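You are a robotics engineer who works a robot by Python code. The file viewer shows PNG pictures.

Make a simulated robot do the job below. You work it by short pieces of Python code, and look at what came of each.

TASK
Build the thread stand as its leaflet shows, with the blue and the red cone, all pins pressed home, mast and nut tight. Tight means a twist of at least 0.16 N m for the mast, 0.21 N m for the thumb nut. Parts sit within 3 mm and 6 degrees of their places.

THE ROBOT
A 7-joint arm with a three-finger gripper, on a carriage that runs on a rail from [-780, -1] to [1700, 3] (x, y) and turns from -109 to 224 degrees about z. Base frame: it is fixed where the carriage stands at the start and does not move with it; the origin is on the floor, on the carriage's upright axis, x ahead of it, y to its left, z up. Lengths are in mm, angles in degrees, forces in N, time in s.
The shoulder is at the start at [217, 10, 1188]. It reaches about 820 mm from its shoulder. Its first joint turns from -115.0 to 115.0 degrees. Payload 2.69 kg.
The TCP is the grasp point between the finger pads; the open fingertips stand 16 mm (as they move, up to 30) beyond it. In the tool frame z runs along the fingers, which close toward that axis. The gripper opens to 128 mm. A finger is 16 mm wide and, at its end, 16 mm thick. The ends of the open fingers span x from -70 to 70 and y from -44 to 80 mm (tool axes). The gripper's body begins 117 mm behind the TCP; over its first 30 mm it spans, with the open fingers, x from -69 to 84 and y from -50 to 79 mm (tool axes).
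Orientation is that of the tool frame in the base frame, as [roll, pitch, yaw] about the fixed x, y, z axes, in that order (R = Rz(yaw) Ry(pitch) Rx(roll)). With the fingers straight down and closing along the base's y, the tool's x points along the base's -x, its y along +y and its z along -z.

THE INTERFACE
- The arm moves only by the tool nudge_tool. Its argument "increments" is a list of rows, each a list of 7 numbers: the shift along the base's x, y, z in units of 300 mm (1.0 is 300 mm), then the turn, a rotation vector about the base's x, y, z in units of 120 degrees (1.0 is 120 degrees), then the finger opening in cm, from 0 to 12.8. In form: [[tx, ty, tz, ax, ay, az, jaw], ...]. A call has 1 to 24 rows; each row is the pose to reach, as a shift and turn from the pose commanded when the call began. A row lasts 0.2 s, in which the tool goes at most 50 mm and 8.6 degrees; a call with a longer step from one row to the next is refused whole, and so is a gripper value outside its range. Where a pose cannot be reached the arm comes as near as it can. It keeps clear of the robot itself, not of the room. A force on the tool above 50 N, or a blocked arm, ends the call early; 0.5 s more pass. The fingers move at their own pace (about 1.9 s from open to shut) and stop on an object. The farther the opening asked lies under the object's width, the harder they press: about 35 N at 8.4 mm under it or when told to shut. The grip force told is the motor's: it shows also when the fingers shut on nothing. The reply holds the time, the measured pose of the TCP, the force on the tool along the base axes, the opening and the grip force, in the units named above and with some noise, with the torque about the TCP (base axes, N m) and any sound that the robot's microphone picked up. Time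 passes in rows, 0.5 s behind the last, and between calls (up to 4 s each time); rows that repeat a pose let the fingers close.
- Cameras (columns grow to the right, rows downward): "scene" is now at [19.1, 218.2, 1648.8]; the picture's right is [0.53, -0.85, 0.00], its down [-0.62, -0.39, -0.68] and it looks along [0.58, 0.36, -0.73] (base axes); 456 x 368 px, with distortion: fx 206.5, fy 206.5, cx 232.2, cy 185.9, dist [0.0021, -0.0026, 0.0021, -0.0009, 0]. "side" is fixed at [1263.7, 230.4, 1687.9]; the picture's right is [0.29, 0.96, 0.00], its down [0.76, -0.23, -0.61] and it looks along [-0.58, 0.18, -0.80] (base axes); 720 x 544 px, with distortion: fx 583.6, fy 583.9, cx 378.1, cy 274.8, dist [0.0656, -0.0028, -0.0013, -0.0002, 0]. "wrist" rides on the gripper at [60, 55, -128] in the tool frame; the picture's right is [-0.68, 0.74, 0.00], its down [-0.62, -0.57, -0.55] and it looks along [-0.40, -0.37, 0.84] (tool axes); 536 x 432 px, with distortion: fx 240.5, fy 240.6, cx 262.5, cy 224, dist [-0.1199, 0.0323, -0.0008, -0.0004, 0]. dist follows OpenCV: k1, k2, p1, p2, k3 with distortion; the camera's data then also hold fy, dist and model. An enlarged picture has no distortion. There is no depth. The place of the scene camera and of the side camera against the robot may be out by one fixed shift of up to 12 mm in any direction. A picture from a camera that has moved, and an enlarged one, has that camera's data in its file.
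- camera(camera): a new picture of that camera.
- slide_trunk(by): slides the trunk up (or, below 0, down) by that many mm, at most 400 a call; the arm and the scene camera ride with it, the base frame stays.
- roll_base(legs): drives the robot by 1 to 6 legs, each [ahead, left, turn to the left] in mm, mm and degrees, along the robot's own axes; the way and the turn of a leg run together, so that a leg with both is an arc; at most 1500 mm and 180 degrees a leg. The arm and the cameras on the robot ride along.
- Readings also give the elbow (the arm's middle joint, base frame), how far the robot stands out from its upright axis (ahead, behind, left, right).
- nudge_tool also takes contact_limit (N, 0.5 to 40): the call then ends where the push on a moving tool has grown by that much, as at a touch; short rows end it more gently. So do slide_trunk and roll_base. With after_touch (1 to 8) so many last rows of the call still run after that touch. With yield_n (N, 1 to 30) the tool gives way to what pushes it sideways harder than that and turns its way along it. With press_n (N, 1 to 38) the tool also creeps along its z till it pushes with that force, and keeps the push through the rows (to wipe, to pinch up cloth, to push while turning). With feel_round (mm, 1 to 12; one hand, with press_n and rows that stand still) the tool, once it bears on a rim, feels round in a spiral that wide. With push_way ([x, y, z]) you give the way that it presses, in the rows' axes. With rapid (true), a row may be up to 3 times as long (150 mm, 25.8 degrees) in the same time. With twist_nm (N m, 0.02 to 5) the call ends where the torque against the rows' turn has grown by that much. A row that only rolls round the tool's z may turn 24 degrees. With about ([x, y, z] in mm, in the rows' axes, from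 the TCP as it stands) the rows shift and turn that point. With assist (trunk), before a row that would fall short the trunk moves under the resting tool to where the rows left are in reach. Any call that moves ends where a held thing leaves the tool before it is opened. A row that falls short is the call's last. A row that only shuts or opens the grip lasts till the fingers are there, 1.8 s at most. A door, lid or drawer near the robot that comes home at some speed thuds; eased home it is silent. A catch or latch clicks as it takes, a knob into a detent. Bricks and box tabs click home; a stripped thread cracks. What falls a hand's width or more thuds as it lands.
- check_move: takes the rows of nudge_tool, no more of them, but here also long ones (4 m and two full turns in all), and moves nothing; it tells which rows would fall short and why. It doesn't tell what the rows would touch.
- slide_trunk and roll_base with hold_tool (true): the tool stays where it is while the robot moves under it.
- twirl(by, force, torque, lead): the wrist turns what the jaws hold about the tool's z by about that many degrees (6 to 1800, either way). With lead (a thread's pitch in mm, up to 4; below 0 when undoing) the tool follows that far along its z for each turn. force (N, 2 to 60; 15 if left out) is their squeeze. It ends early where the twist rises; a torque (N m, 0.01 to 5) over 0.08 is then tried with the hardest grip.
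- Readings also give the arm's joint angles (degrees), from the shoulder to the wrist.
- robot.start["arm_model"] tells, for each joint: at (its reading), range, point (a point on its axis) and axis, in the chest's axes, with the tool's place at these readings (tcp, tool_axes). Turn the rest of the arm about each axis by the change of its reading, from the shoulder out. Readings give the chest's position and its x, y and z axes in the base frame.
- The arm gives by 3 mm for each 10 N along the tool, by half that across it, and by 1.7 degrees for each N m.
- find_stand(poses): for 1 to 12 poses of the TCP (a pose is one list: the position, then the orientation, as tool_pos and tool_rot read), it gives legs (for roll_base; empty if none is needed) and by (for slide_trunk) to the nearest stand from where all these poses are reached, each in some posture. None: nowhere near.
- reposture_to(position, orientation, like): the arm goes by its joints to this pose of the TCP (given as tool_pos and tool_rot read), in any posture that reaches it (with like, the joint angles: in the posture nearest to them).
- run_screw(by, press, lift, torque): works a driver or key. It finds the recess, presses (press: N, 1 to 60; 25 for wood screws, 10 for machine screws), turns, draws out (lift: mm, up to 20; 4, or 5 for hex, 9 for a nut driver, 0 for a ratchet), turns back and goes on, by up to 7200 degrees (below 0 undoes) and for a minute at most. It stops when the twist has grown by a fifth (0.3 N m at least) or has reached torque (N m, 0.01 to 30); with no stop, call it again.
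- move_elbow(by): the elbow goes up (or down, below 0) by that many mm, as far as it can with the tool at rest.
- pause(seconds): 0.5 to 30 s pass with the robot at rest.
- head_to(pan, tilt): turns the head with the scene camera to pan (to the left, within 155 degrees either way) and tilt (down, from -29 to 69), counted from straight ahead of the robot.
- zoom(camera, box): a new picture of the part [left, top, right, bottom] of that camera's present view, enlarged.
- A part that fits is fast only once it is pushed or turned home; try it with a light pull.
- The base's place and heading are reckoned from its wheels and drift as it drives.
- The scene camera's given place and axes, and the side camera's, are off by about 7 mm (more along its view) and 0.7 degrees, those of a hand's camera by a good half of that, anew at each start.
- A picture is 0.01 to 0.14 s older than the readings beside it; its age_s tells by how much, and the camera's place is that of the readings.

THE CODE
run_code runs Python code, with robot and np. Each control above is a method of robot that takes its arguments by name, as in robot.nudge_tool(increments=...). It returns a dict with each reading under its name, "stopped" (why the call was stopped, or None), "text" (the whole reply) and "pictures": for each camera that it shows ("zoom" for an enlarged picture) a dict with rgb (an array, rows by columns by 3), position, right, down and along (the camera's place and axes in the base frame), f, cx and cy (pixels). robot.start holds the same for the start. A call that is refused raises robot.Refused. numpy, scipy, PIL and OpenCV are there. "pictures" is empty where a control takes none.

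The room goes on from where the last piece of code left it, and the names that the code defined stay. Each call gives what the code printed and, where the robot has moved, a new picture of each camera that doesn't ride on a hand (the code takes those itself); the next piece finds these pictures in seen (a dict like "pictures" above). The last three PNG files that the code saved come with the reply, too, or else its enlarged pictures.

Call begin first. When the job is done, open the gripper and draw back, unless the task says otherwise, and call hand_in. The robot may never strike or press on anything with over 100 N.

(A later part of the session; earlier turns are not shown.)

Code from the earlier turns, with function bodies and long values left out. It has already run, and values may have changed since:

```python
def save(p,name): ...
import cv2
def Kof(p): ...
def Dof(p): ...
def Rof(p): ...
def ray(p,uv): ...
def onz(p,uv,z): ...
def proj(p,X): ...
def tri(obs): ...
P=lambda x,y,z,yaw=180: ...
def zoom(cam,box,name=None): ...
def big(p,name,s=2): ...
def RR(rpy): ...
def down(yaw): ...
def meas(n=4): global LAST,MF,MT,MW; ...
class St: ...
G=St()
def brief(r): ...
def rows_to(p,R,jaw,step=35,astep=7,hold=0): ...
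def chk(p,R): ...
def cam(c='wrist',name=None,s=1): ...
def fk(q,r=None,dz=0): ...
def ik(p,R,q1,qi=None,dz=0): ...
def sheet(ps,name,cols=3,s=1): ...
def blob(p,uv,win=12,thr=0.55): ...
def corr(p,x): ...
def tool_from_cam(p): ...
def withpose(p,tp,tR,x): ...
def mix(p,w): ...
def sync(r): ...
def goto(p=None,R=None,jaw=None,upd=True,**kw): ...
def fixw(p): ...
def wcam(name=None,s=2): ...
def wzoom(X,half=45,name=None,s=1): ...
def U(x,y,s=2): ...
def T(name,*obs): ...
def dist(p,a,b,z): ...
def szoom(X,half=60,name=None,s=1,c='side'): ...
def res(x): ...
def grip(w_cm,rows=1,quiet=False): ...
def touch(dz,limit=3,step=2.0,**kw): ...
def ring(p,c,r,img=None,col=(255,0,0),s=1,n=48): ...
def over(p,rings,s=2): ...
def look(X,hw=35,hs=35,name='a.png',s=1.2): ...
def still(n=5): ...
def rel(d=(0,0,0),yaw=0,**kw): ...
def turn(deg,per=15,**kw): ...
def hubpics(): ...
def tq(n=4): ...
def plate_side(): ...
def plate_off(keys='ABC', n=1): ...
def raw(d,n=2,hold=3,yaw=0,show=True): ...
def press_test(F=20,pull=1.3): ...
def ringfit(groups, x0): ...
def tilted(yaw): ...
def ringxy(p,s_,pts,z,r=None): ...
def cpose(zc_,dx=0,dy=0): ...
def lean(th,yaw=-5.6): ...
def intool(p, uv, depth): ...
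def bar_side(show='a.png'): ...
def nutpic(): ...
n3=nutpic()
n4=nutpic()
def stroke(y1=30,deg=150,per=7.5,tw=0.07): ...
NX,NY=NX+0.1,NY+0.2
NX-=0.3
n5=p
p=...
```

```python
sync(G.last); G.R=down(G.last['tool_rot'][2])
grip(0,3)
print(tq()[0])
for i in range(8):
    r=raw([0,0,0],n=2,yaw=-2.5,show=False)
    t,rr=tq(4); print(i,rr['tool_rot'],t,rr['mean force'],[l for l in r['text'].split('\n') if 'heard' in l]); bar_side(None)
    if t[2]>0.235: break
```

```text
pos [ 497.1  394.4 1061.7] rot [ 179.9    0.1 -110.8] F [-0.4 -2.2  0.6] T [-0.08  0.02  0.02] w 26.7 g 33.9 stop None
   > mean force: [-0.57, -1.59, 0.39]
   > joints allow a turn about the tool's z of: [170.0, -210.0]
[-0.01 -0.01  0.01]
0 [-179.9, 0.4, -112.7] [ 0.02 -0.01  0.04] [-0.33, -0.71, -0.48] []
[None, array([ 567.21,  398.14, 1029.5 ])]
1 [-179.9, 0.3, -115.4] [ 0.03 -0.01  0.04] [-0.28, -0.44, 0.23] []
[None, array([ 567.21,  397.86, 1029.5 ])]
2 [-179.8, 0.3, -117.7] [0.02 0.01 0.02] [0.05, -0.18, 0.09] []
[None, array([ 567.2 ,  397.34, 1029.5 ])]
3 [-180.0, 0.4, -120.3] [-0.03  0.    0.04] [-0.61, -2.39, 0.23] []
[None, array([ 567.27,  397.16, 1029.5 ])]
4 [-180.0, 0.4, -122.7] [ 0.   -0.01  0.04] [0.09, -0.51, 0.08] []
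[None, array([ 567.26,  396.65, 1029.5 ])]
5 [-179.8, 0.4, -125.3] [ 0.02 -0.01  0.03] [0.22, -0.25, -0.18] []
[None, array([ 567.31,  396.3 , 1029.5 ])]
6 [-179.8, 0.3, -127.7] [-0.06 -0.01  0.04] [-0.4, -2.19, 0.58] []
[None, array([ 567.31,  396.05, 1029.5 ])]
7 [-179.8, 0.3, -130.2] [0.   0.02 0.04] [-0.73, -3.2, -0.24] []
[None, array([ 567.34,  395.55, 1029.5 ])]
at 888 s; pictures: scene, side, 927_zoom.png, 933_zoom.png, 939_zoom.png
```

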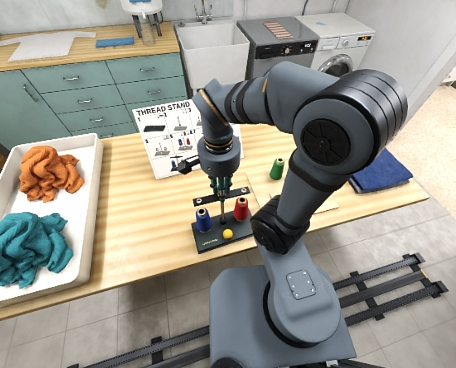

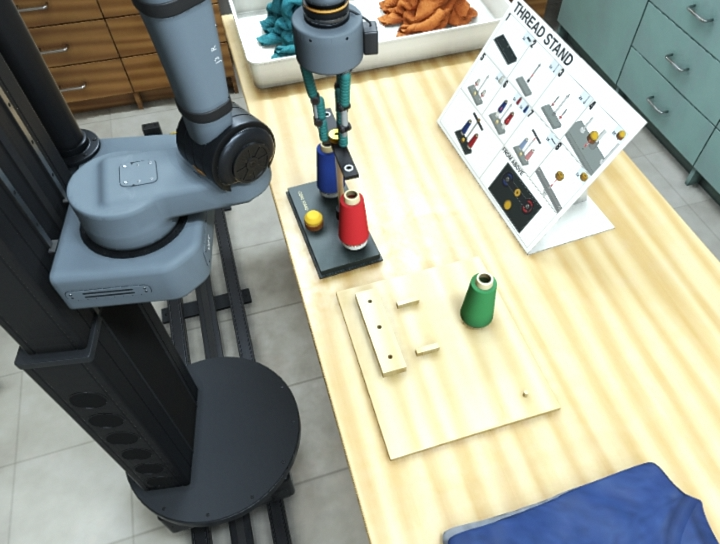

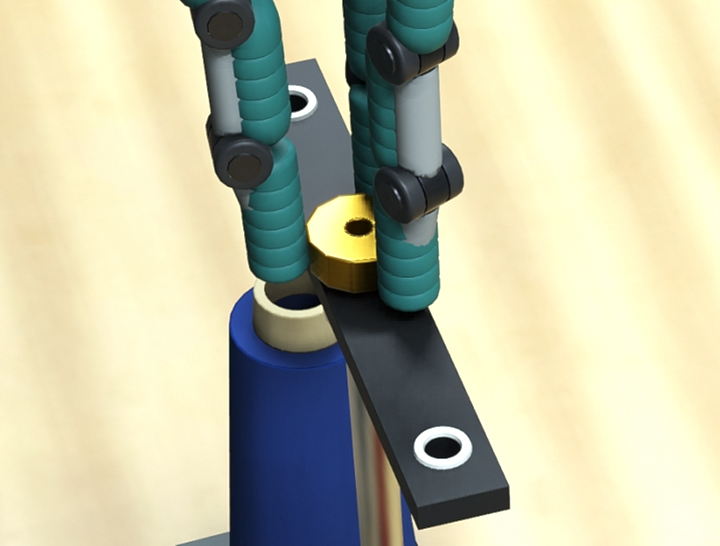

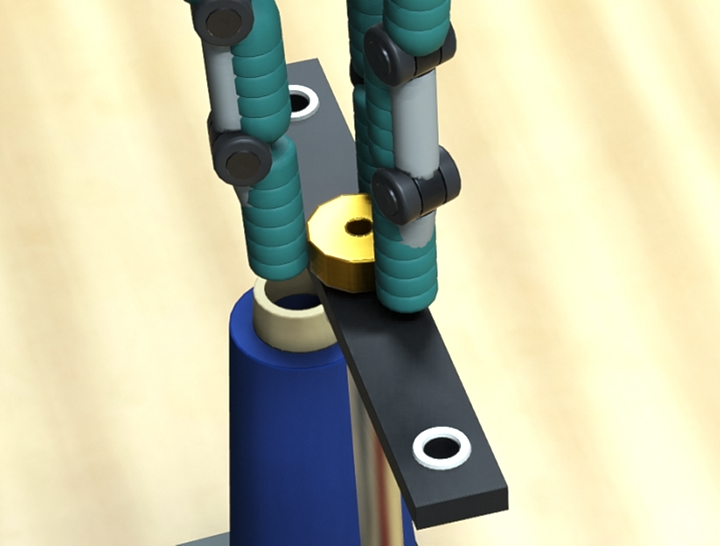

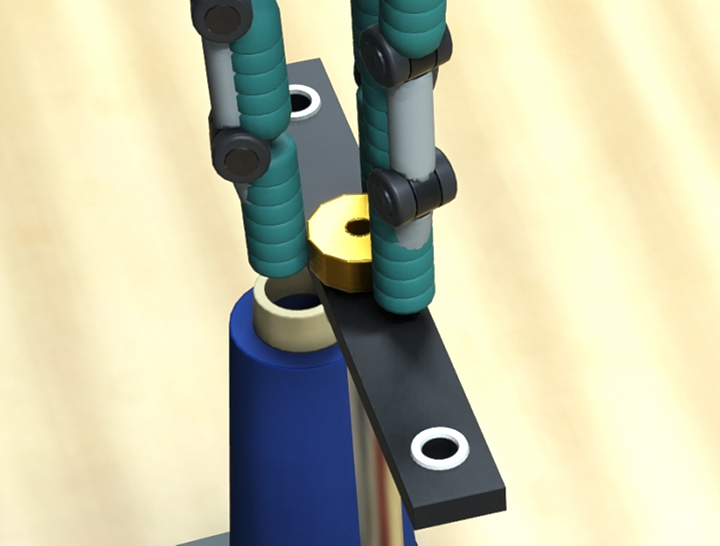

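```python
for i in range(4):
    r=raw([0,0,0],n=1,yaw=-3,show=False)
    t,rr=tq(3); print(i,rr['tool_rot'],t,rr['mean force'],[l for l in r['text'].split('\n') if 'heard' in l]); bar_side(None)
    if t[2]>0.09: break
p=nutpic(); big(p,'a.png',1.3)
```

```text
0 [-179.8, 0.3, -133.0] [ 0.03 -0.    0.03] [-1.03, -3.2, -0.08] []
[None, array([ 567.39,  395.23, 1029.5 ])]
1 [179.9, 0.3, -136.5] [ 0.02 -0.05  0.04] [-1.1, -2.59, -0.06] []
[None, array([ 567.48,  394.7 , 1029.5 ])]
2 [180.0, 0.4, -139.2] [ 0.02 -0.04  0.03] [-1.08, -2.41, 0.13] []
[None, array([ 567.41,  394.33, 1029.5 ])]
3 [-180.0, 0.4, -142.1] [ 0.   -0.02  0.04] [-0.62, -2.73, 0.28] []
[None, array([ 567.38,  393.94, 1029.5 ])]
at 898 s; pictures: scene, side, a.png
```

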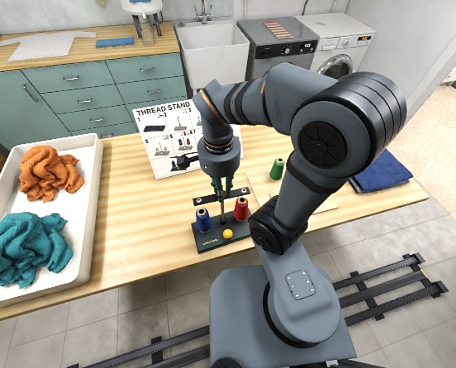

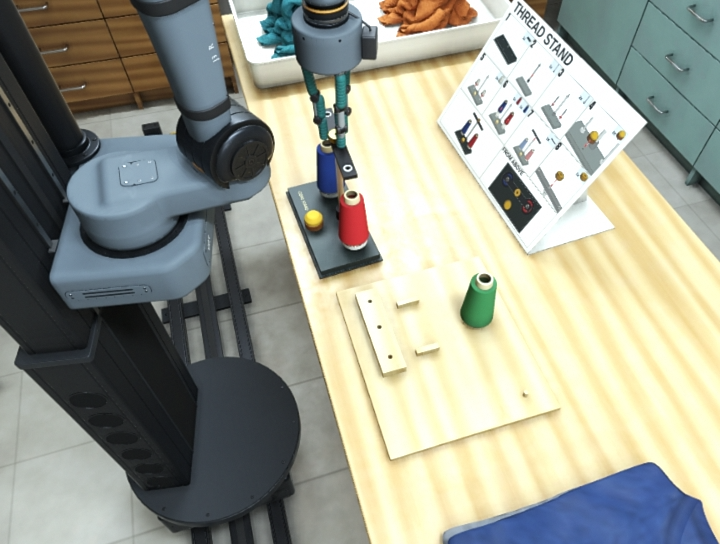

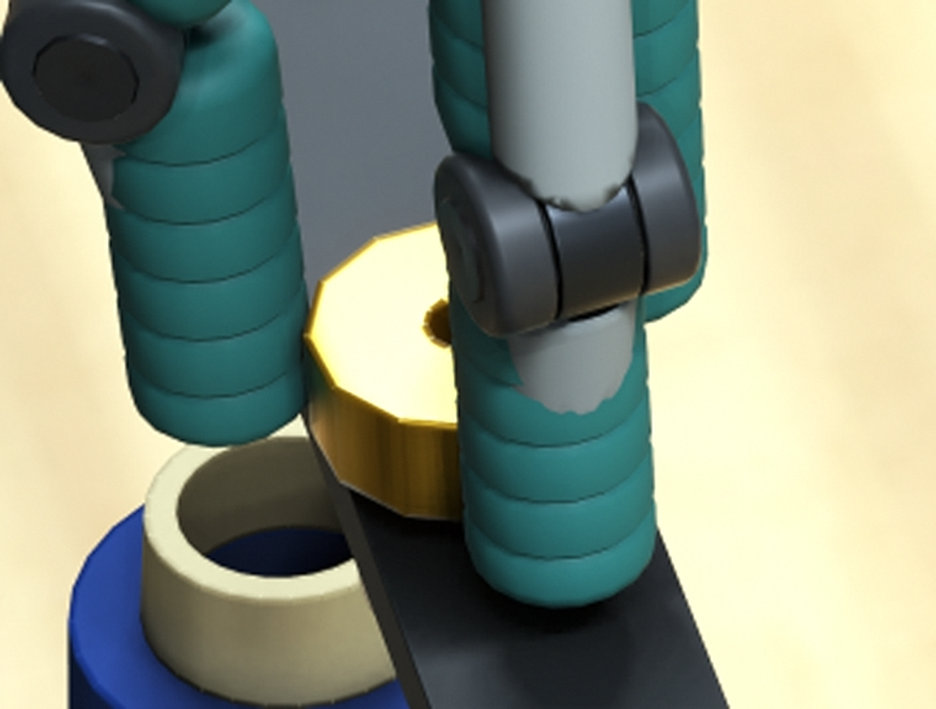

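```python
def bar_ang(show=None):
    p=szoom([496,393.5,1029],60); g=np.asarray(p['rgb']).astype(float).min(2)
    yy,xx=np.mgrid[:g.shape[0],:g.shape[1]]; out={}
    cs,hier=cv2.findContours((g>170).astype(np.uint8),cv2.RETR_CCOMP,cv2.CHAIN_APPROX_NONE)
    for c,h_ in zip(cs,hier[0]):
        if h_[3]>=0 and 250<cv2.contourArea(c)<1500:
            X=onz(p,cv2.fitEllipse(c)[0],1029.5); v=X[:2]-[495.2,394.47]
            if abs(np.linalg.norm(v)-72)<2.5:
                sg=1 if v[0]>0 else -1; out[sg]=round(float(np.degrees(np.arctan2(sg*v[1],sg*v[0]))-3.62),2)
    if show: big(p,show,1.4)
    return out
raw([-0.1,-0.4,0],show=False)
for i in range(9):
    r=raw([0,0,0],n=2,yaw=-5,show=False)
    t,rr=tq(3); print(i,rr['tool_rot'],t,rr['mean force'],[l for l in r['text'].split('\n') if 'heard' in l],bar_ang())
    if t[2]>0.075: break
print(bar_ang('a.png'))
```

```text
0 [180.0, 0.4, -147.3] [ 0.01 -0.01  0.05] [-0.41, -0.2, 0.23] [] {1: -4.74}
1 [-180.0, 0.4, -152.1] [ 0.01 -0.01  0.03] [-0.18, -0.1, 0.2] [] {1: -5.17}
2 [-180.0, 0.4, -157.3] [ 0.01 -0.01  0.05] [-0.24, -0.4, -0.18] [] {1: -5.65}
3 [180.0, 0.2, -162.3] [0.01 0.07 0.05] [-0.59, 0.38, 0.11] [] {1: -6.25}
4 [179.9, 0.1, -167.1] [-0.01 -0.01  0.05] [-0.78, -0.2, -0.05] [] {1: -6.73}
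5 [179.8, 0.2, -172.3] [-0.01  0.    0.05] [0.07, -0.33, -0.11] [] {1: -7.29}
6 [179.9, 0.1, -177.3] [0.   0.   0.08] [-0.37, -0.01, 0.34] [] {1: -7.81}
{1: -7.81}
at 917 s; pictures: scene, side, a.png
```

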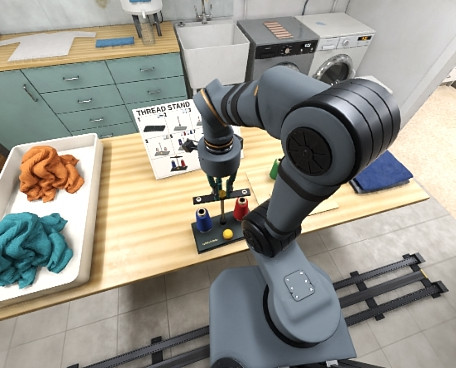

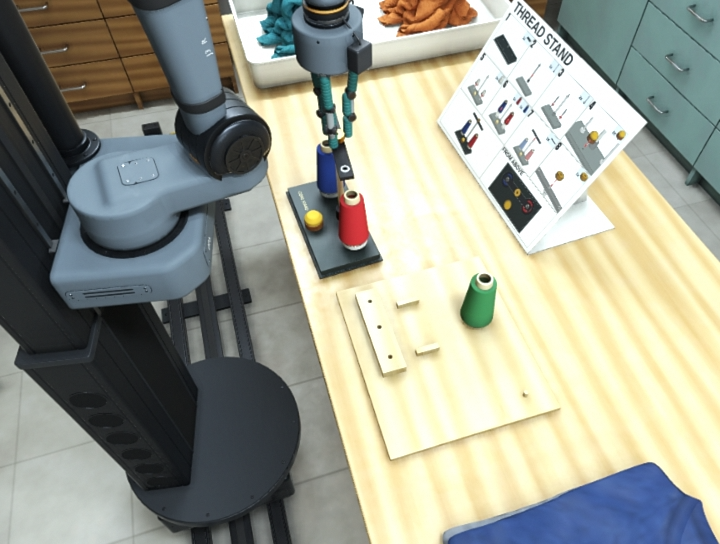

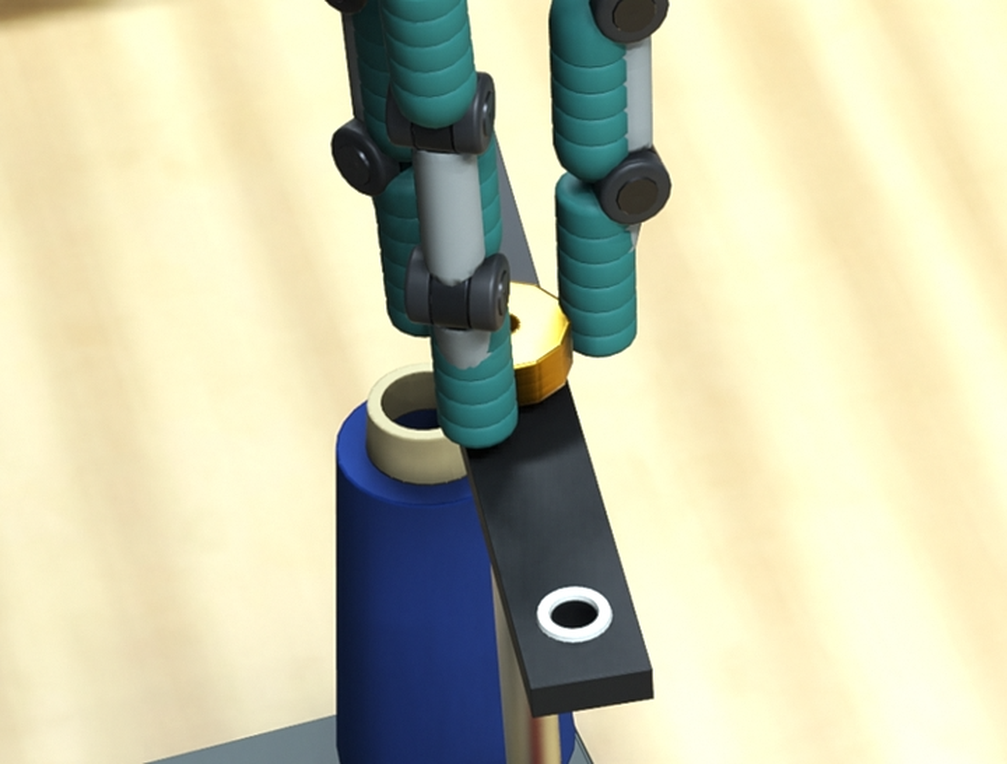

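```python
import inspect
print(G.p, G.R, G.jaw, NX, NY)
print(bar_ang('b0.png'))
```

```text
[ 497.1  393.9 1061.7] Rotation.from_matrix(array([[-1.  , -0.04, -0.  ],
                            [-0.04,  1.  ,  0.  ],
                            [-0.  ,  0.  , -1.  ]])) 0 496.03288061448563 394.12825586580163
{1: -7.81}
at 917 s; pictures: b0.png
```

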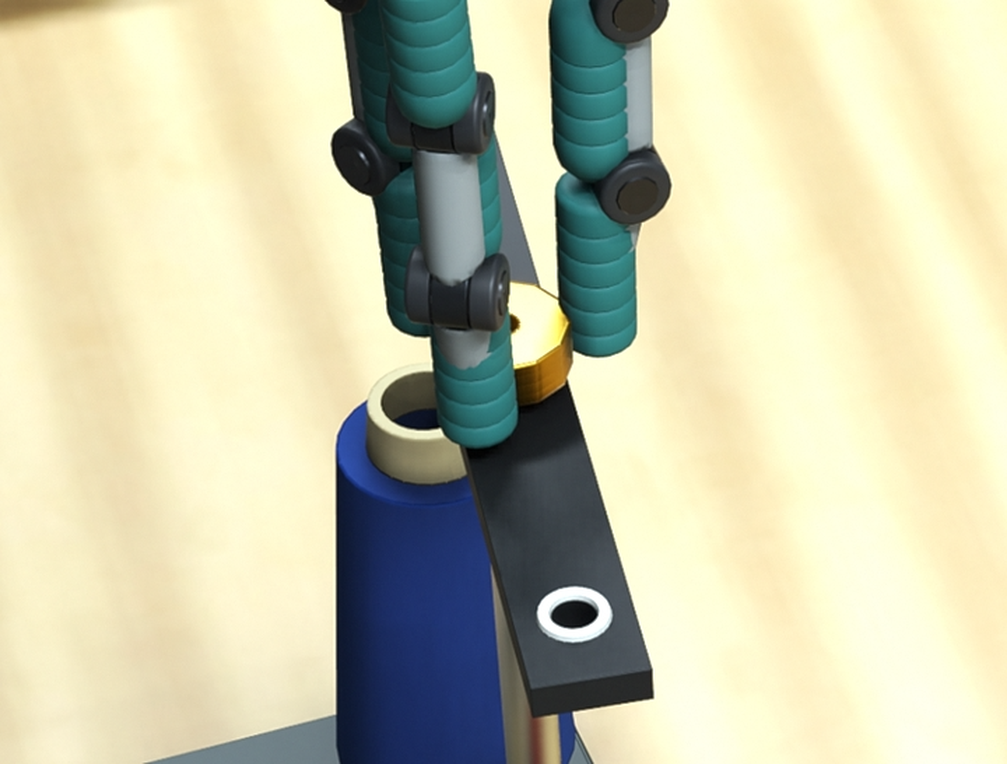

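```python
print(tq(3)[0])
grip(3.8,2)
r=rel((0,0,45))
print(bar_ang('b0.png'))
big(nutpic(),'b1.png',1.0)
print(r['joint angles'])
```

```text
[ 0.02 -0.01  0.05]
pos [ 496.4  393.  1061.8] rot [ 179.9    0.1 -177.3] F [ 0.2 -0.5 -0.3] T [-0.03  0.01  0.  ] w 38.3 g 0.1 stop None
   > mean force: [-0.18, -0.2, 0.21]
   > joints allow a turn about the tool's z of: [100.0, -280.0]
pos [ 495.5  393.1 1108. ] rot [ 179.8    0.1 -177.3] F [ 0.6  0.5 -0.3] T [-0.03  0.02 -0.02] w 38.3 g 0.1 stop None
   > joints allow a turn about the tool's z of: [100.0, -270.0]
   err [-1.6 -0.8  1.3] [ 0.2  -0.09  0.5 ] q [-16.9 -16.3 -15.4 123.1 -25.   85.7  85.4]
{1: -7.77}
[-16.9, -16.3, -15.4, 123.1, -25.0, 85.7, 85.4]
at 921 s; pictures: scene, side, b0.png, b1.png
```

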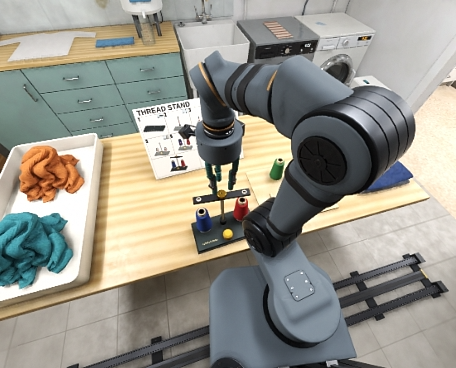

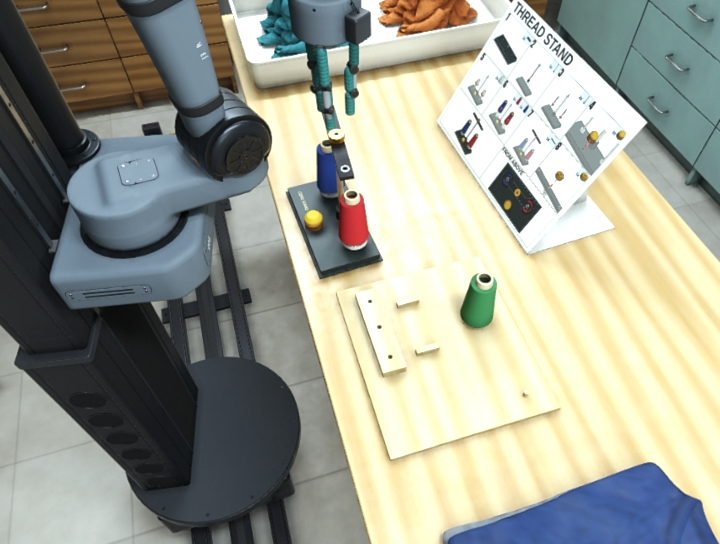

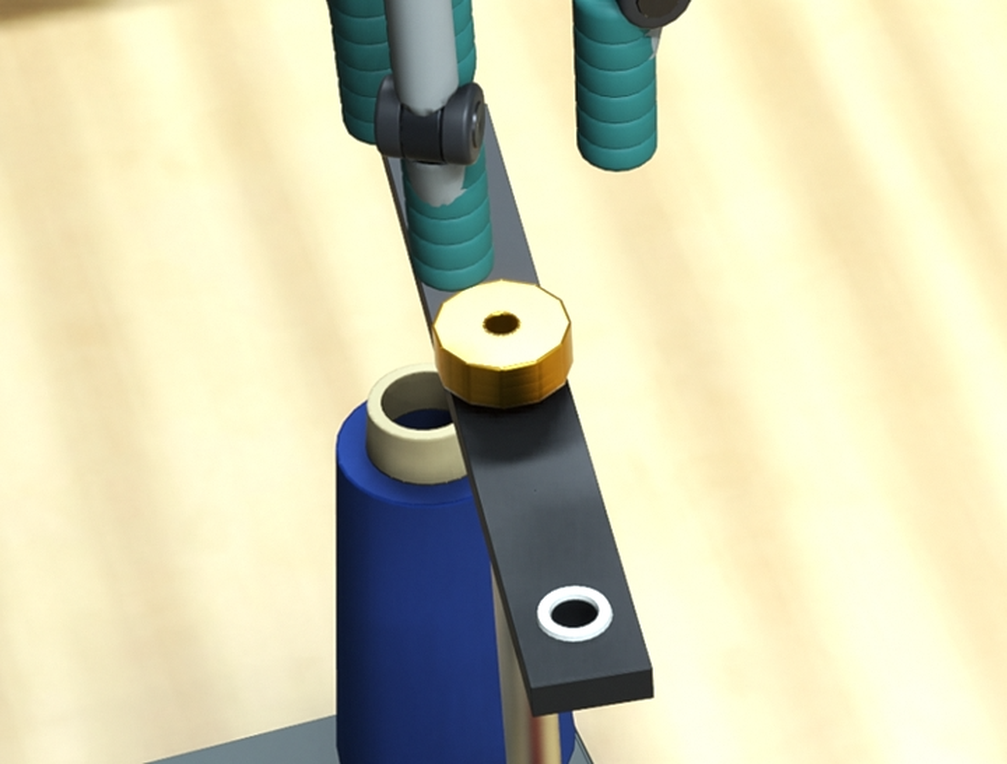

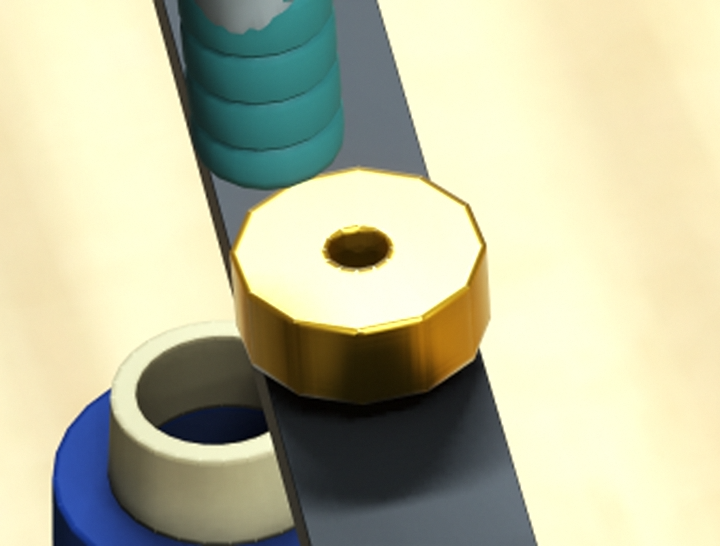

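```python
z=robot.zoom(camera='side',box=[430,0,660,260])['pictures']['zoom']
big(z,'l0.png',1.6)
z=robot.zoom(camera='side',box=[480,110,620,250])['pictures']['zoom']
big(z,'l1.png',1.6)
wcam('w.png')
```

```text
at 921 s; pictures: l0.png, l1.png, w.png
```

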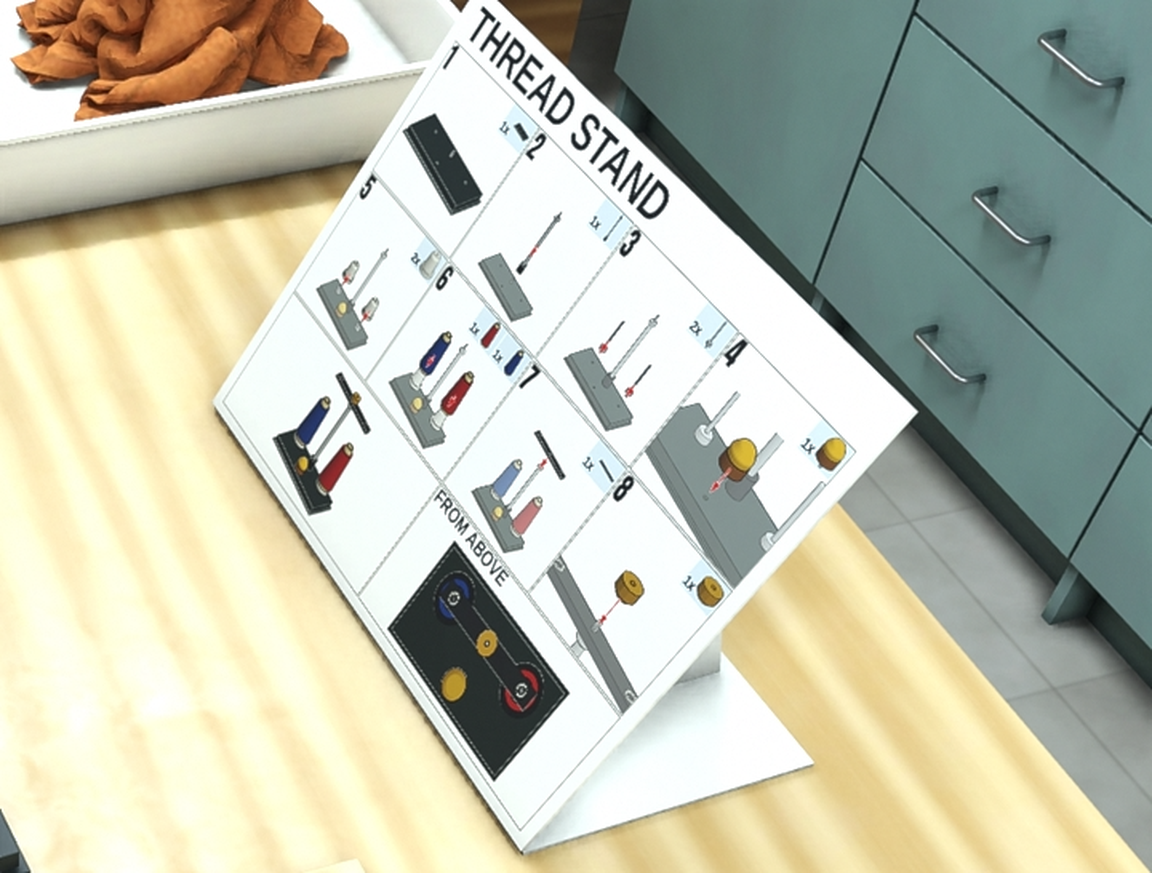

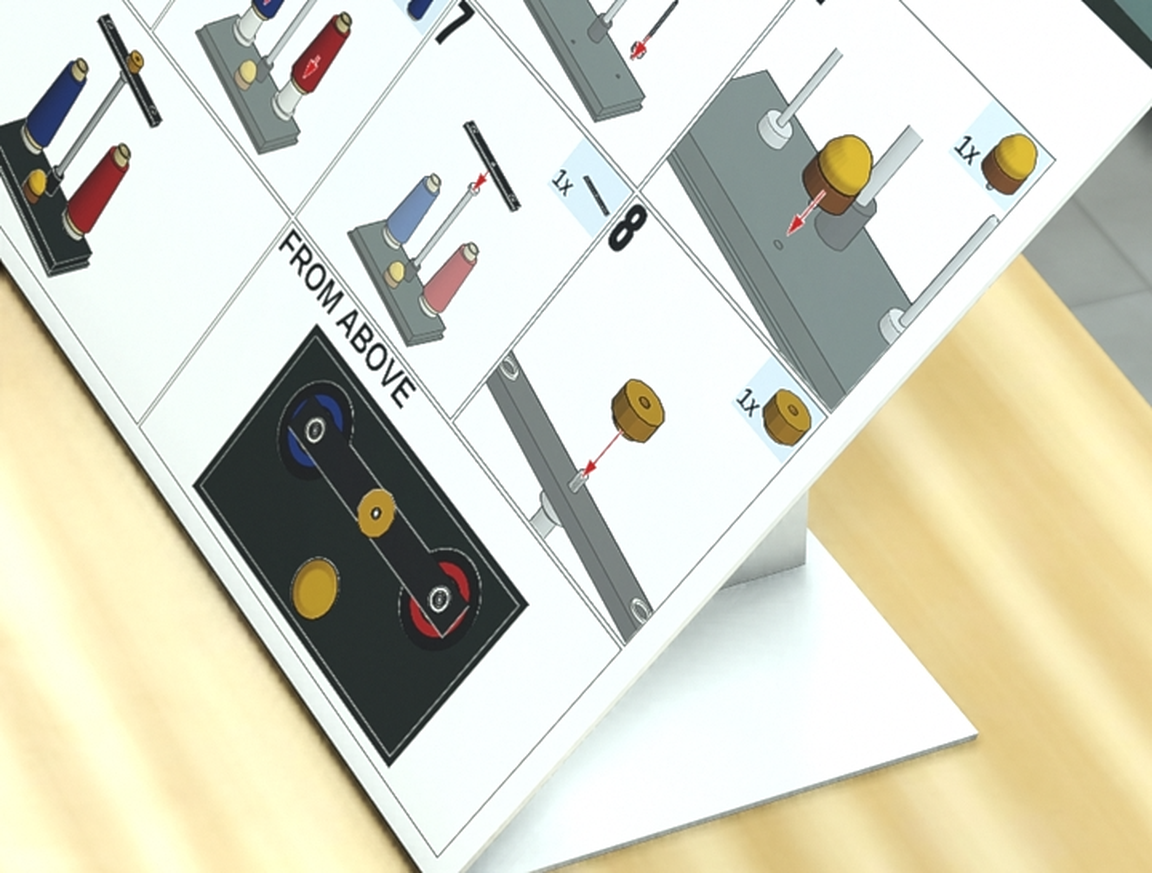

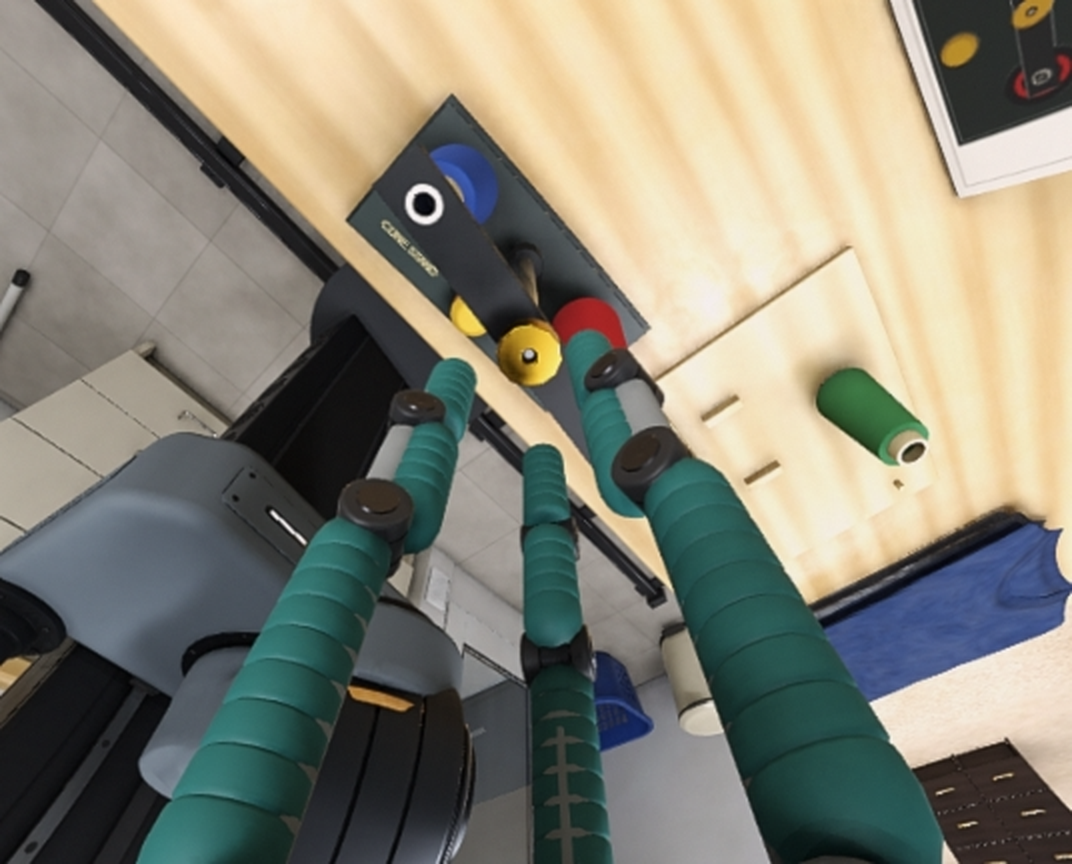

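```python
R0=G.R
goto([408,440,1106],R0,jaw=3.8)
r=goto([408,440,1075],R0)
r=touch(-25,limit=3,step=3)
print(bar_ang())
szoom([440,410,1030],55,'a.png',1.3)
wcam('w.png')
```

```text
pos [ 407.7  439.9 1105.7] rot [-180.     0.2 -177.5] F [ 0.7 -0.4  0.7] T [ 0.    0.04 -0.01] w 38.3 g 0.1 stop None
   > joints allow a turn about the tool's z of: [90.0, -270.0]
   err [-0.3 -0.1 -0.3] [ 0.01 -0.2   0.3 ] q [-26.5 -15.   -0.2 108.4 -24.9  85.3  93.9]
pos [ 407.1  440.  1075.5] rot [ 179.9    0.1 -177.5] F [-0.1 -0.4  0. ] T [0.   0.03 0.  ] w 38.3 g 0.1 stop None
   > joints allow a turn about the tool's z of: [90.0, -280.0]
   err [-0.9  0.   0.5] [ 0.1 -0.1  0.3] q [-26.7 -14.5   1.1 114.5 -21.5  75.9  97. ]
pos [ 406.7  440.4 1049.8] rot [ 179.9    0.1 -177.5] F [0.5 0.2 1. ] T [ 0.    0.   -0.02] w 38.3 g 0.0 stop None
   > joints allow a turn about the tool's z of: [80.0, -280.0]
{1: -7.77, -1: -7.84}
at 925 s; pictures: scene, side, a.png, w.png
```

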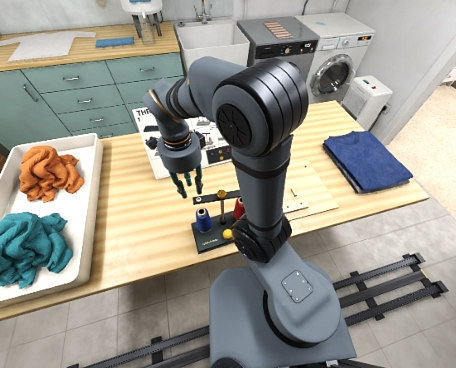

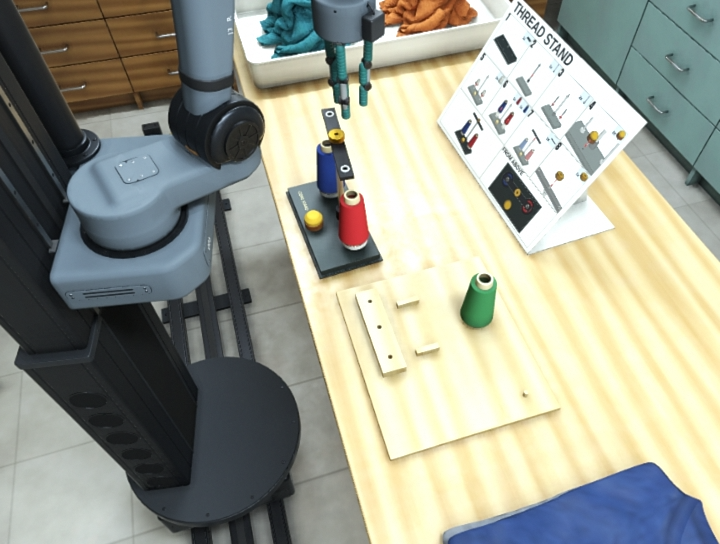

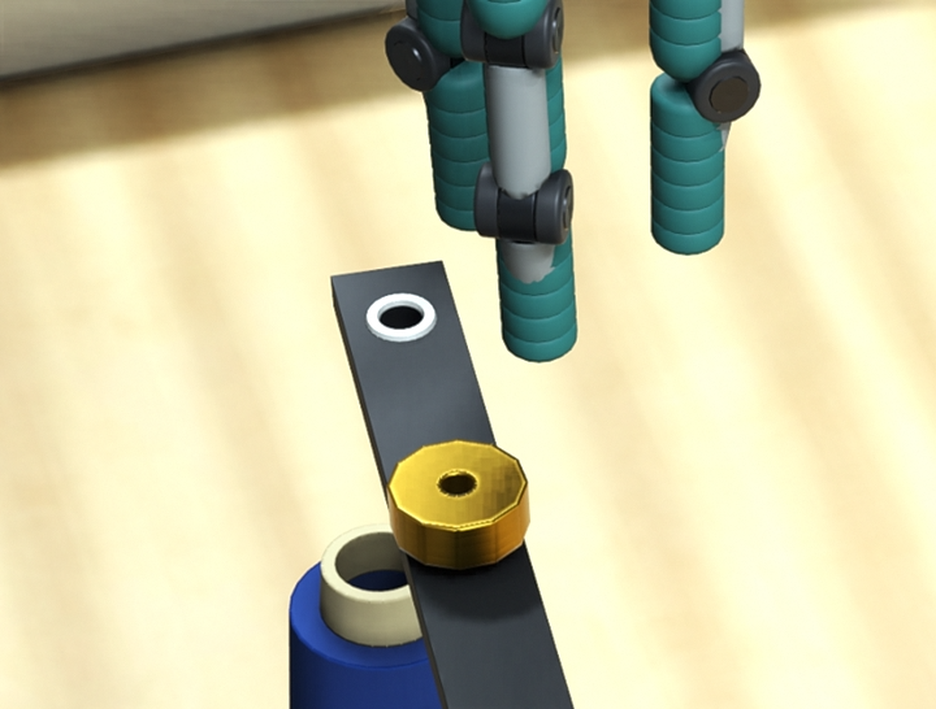

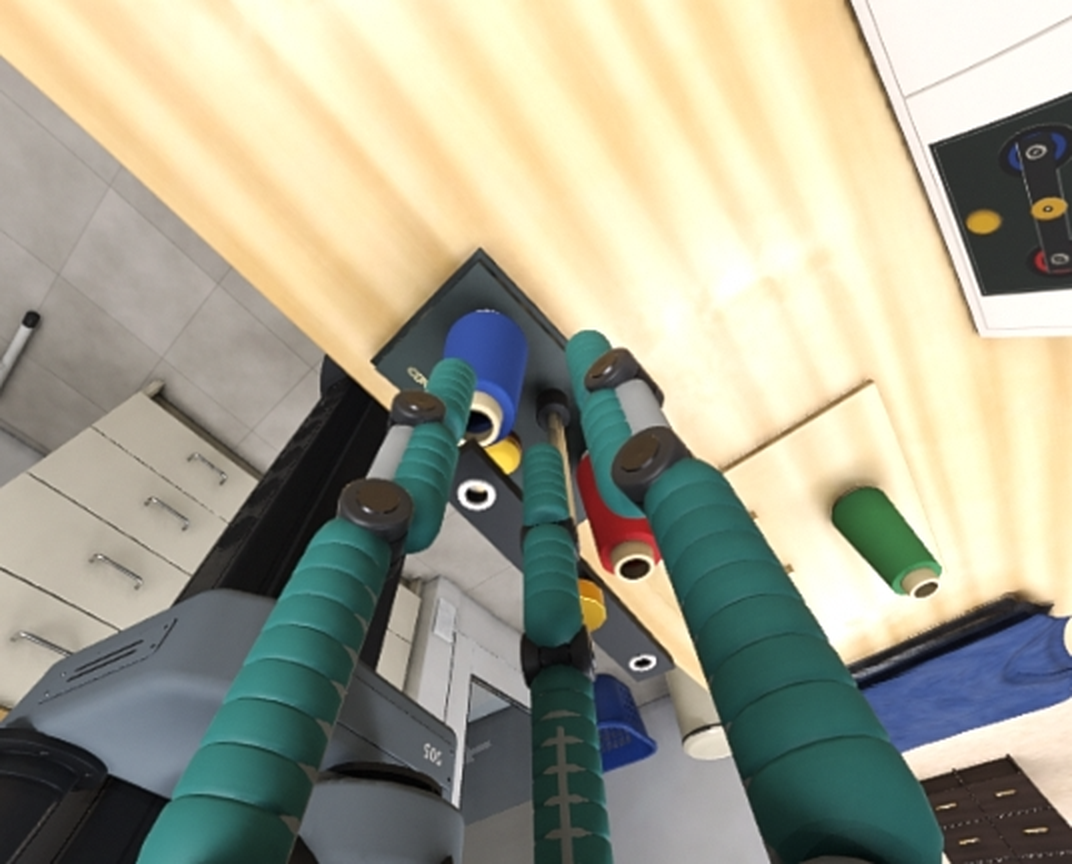

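```python
raw([0,0,-1.5])
raw([0,-6,0],n=3)
for i in range(7):
    r=raw([0,-1.5,0])
    a=bar_ang(); print(a)
    F=np.array(r.get('mean force',r['ft_force']))
    if np.linalg.norm(F)>5 or np.mean(list(a.values()))>-2.5: break
szoom([470,400,1030],60,'a.png',1.3)
```

```text
raw [ 0.   0.  -1.5] cmd z 1048.7 pos [407.5, 439.2, 1048.5] F [-0.01, -0.1, -0.42] T [0.02, -0.06, -0.03]  []
  raw [ 0. -6.  0.] cmd z 1048.7 pos [405.6, 433.2, 1049.4] F [0.06, -0.02, 0.05] T [-0.01, 0.0, 0.01]  []
  raw [ 0.  -1.5  0. ] cmd z 1048.7 pos [407.5, 432.8, 1048.9] F [-0.14, -0.1, 0.2] T [0.02, -0.03, 0.0]  []
{1: -7.76, -1: -7.93}
  raw [ 0.  -1.5  0. ] cmd z 1048.7 pos [407.8, 431.3, 1049.1] F [0.08, 0.18, 0.12] T [-0.04, 0.04, 0.01]  []
{1: -7.78, -1: -7.77}
  raw [ 0.  -1.5  0. ] cmd z 1048.7 pos [407.0, 430.7, 1048.7] F [1.01, 2.85, 0.03] T [0.04, -0.02, 0.08]  []
{1: -7.2, -1: -6.94}
  raw [ 0.  -1.5  0. ] cmd z 1048.7 pos [406.8, 427.8, 1048.5] F [0.59, 2.88, 0.17] T [0.09, 0.0, 0.04]  []
{1: -6.19, -1: -5.96}
  raw [ 0.  -1.5  0. ] cmd z 1048.7 pos [406.6, 427.2, 1047.4] F [0.65, 3.24, 0.23] T [0.05, -0.02, 0.11]  []
{1: -5.07, -1: -4.74}
  raw [ 0.  -1.5  0. ] cmd z 1048.7 pos [406.8, 424.5, 1048.2] F [0.37, 2.95, 0.1] T [0.1, 0.01, 0.05]  []
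{1: -3.91, -1: -3.62}
  raw [ 0.  -1.5  0. ] cmd z 1048.7 pos [408.2, 424.2, 1048.0] F [0.91, 3.09, 0.22] T [0.08, -0.02, 0.04]  []
{1: -2.77, -1: -2.48}
at 935 s; pictures: scene, side, a.png
```

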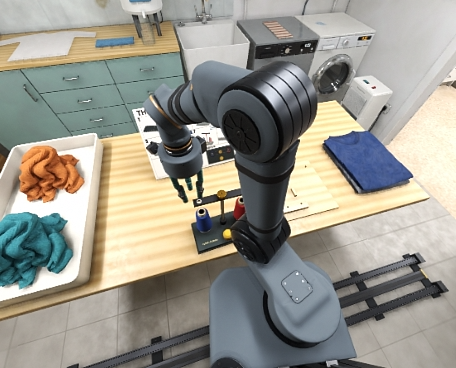

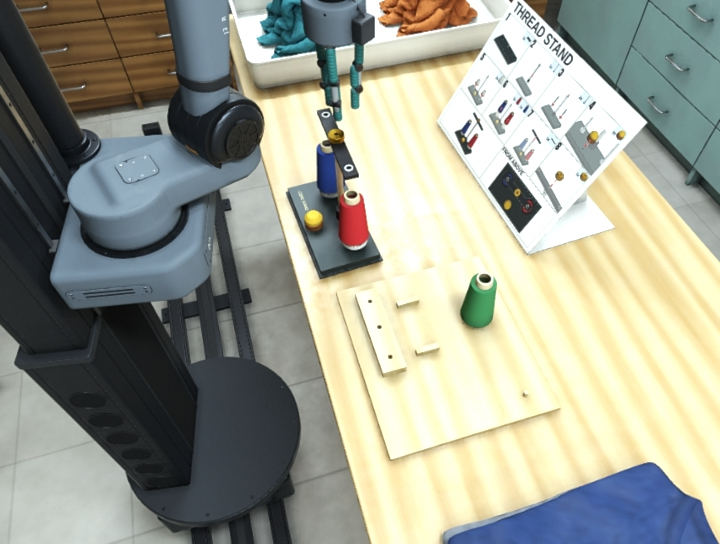

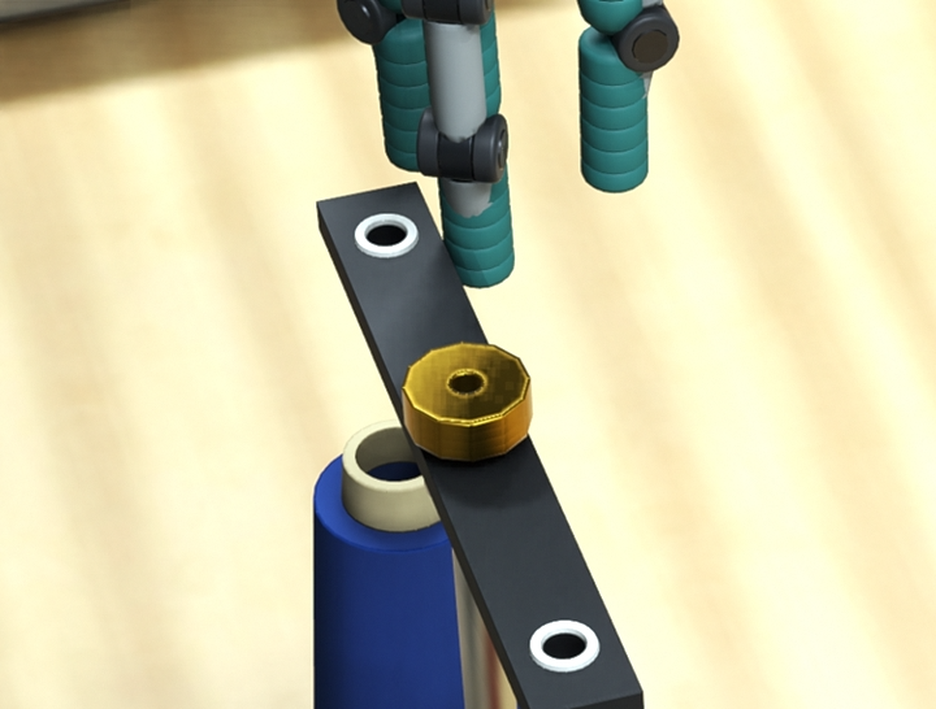

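```python
from PIL import Image
p=nutpic(); big(p,'b2.png',1.0)
a=np.asarray(Image.open('b1.png').convert('RGB')); b=np.asarray(Image.open('b2.png').convert('RGB'))
Image.fromarray(np.hstack([a[120:460,180:560],b[120:460,180:560]])).resize((1520,680),Image.LANCZOS).save('cmp.png')
szoom([496,394,855],25,'m0.png',1.2)
szoom([496,394,855],25,'m1.png',2,c='scene')
import os,glob,time
print([(f,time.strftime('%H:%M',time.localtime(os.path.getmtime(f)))) for f in sorted(glob.glob('*.png'),key=os.path.getmtime)])
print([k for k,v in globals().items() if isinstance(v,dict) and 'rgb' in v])
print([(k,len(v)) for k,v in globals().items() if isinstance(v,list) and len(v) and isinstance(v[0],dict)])
```

```text
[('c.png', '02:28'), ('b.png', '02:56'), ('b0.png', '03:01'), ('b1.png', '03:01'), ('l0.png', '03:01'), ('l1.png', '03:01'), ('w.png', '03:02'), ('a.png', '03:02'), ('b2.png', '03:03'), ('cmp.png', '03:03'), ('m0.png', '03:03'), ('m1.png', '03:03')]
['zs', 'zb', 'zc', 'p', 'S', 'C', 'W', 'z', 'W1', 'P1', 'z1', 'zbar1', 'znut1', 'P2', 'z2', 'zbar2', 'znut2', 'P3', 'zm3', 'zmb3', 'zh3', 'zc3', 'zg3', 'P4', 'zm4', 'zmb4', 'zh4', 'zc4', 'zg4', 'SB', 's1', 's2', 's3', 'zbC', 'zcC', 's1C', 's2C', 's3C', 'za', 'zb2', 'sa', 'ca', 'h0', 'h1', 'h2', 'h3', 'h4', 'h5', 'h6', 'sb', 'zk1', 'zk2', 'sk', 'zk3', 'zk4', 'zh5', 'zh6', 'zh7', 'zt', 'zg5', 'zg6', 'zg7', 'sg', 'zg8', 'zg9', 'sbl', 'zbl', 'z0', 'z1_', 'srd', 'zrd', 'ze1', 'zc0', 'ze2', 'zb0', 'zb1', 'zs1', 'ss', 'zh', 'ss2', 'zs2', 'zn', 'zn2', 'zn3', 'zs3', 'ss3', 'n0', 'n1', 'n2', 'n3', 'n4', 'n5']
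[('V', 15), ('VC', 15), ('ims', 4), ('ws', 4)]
at 935 s; pictures: cmp.png, m0.png, m1.png
```

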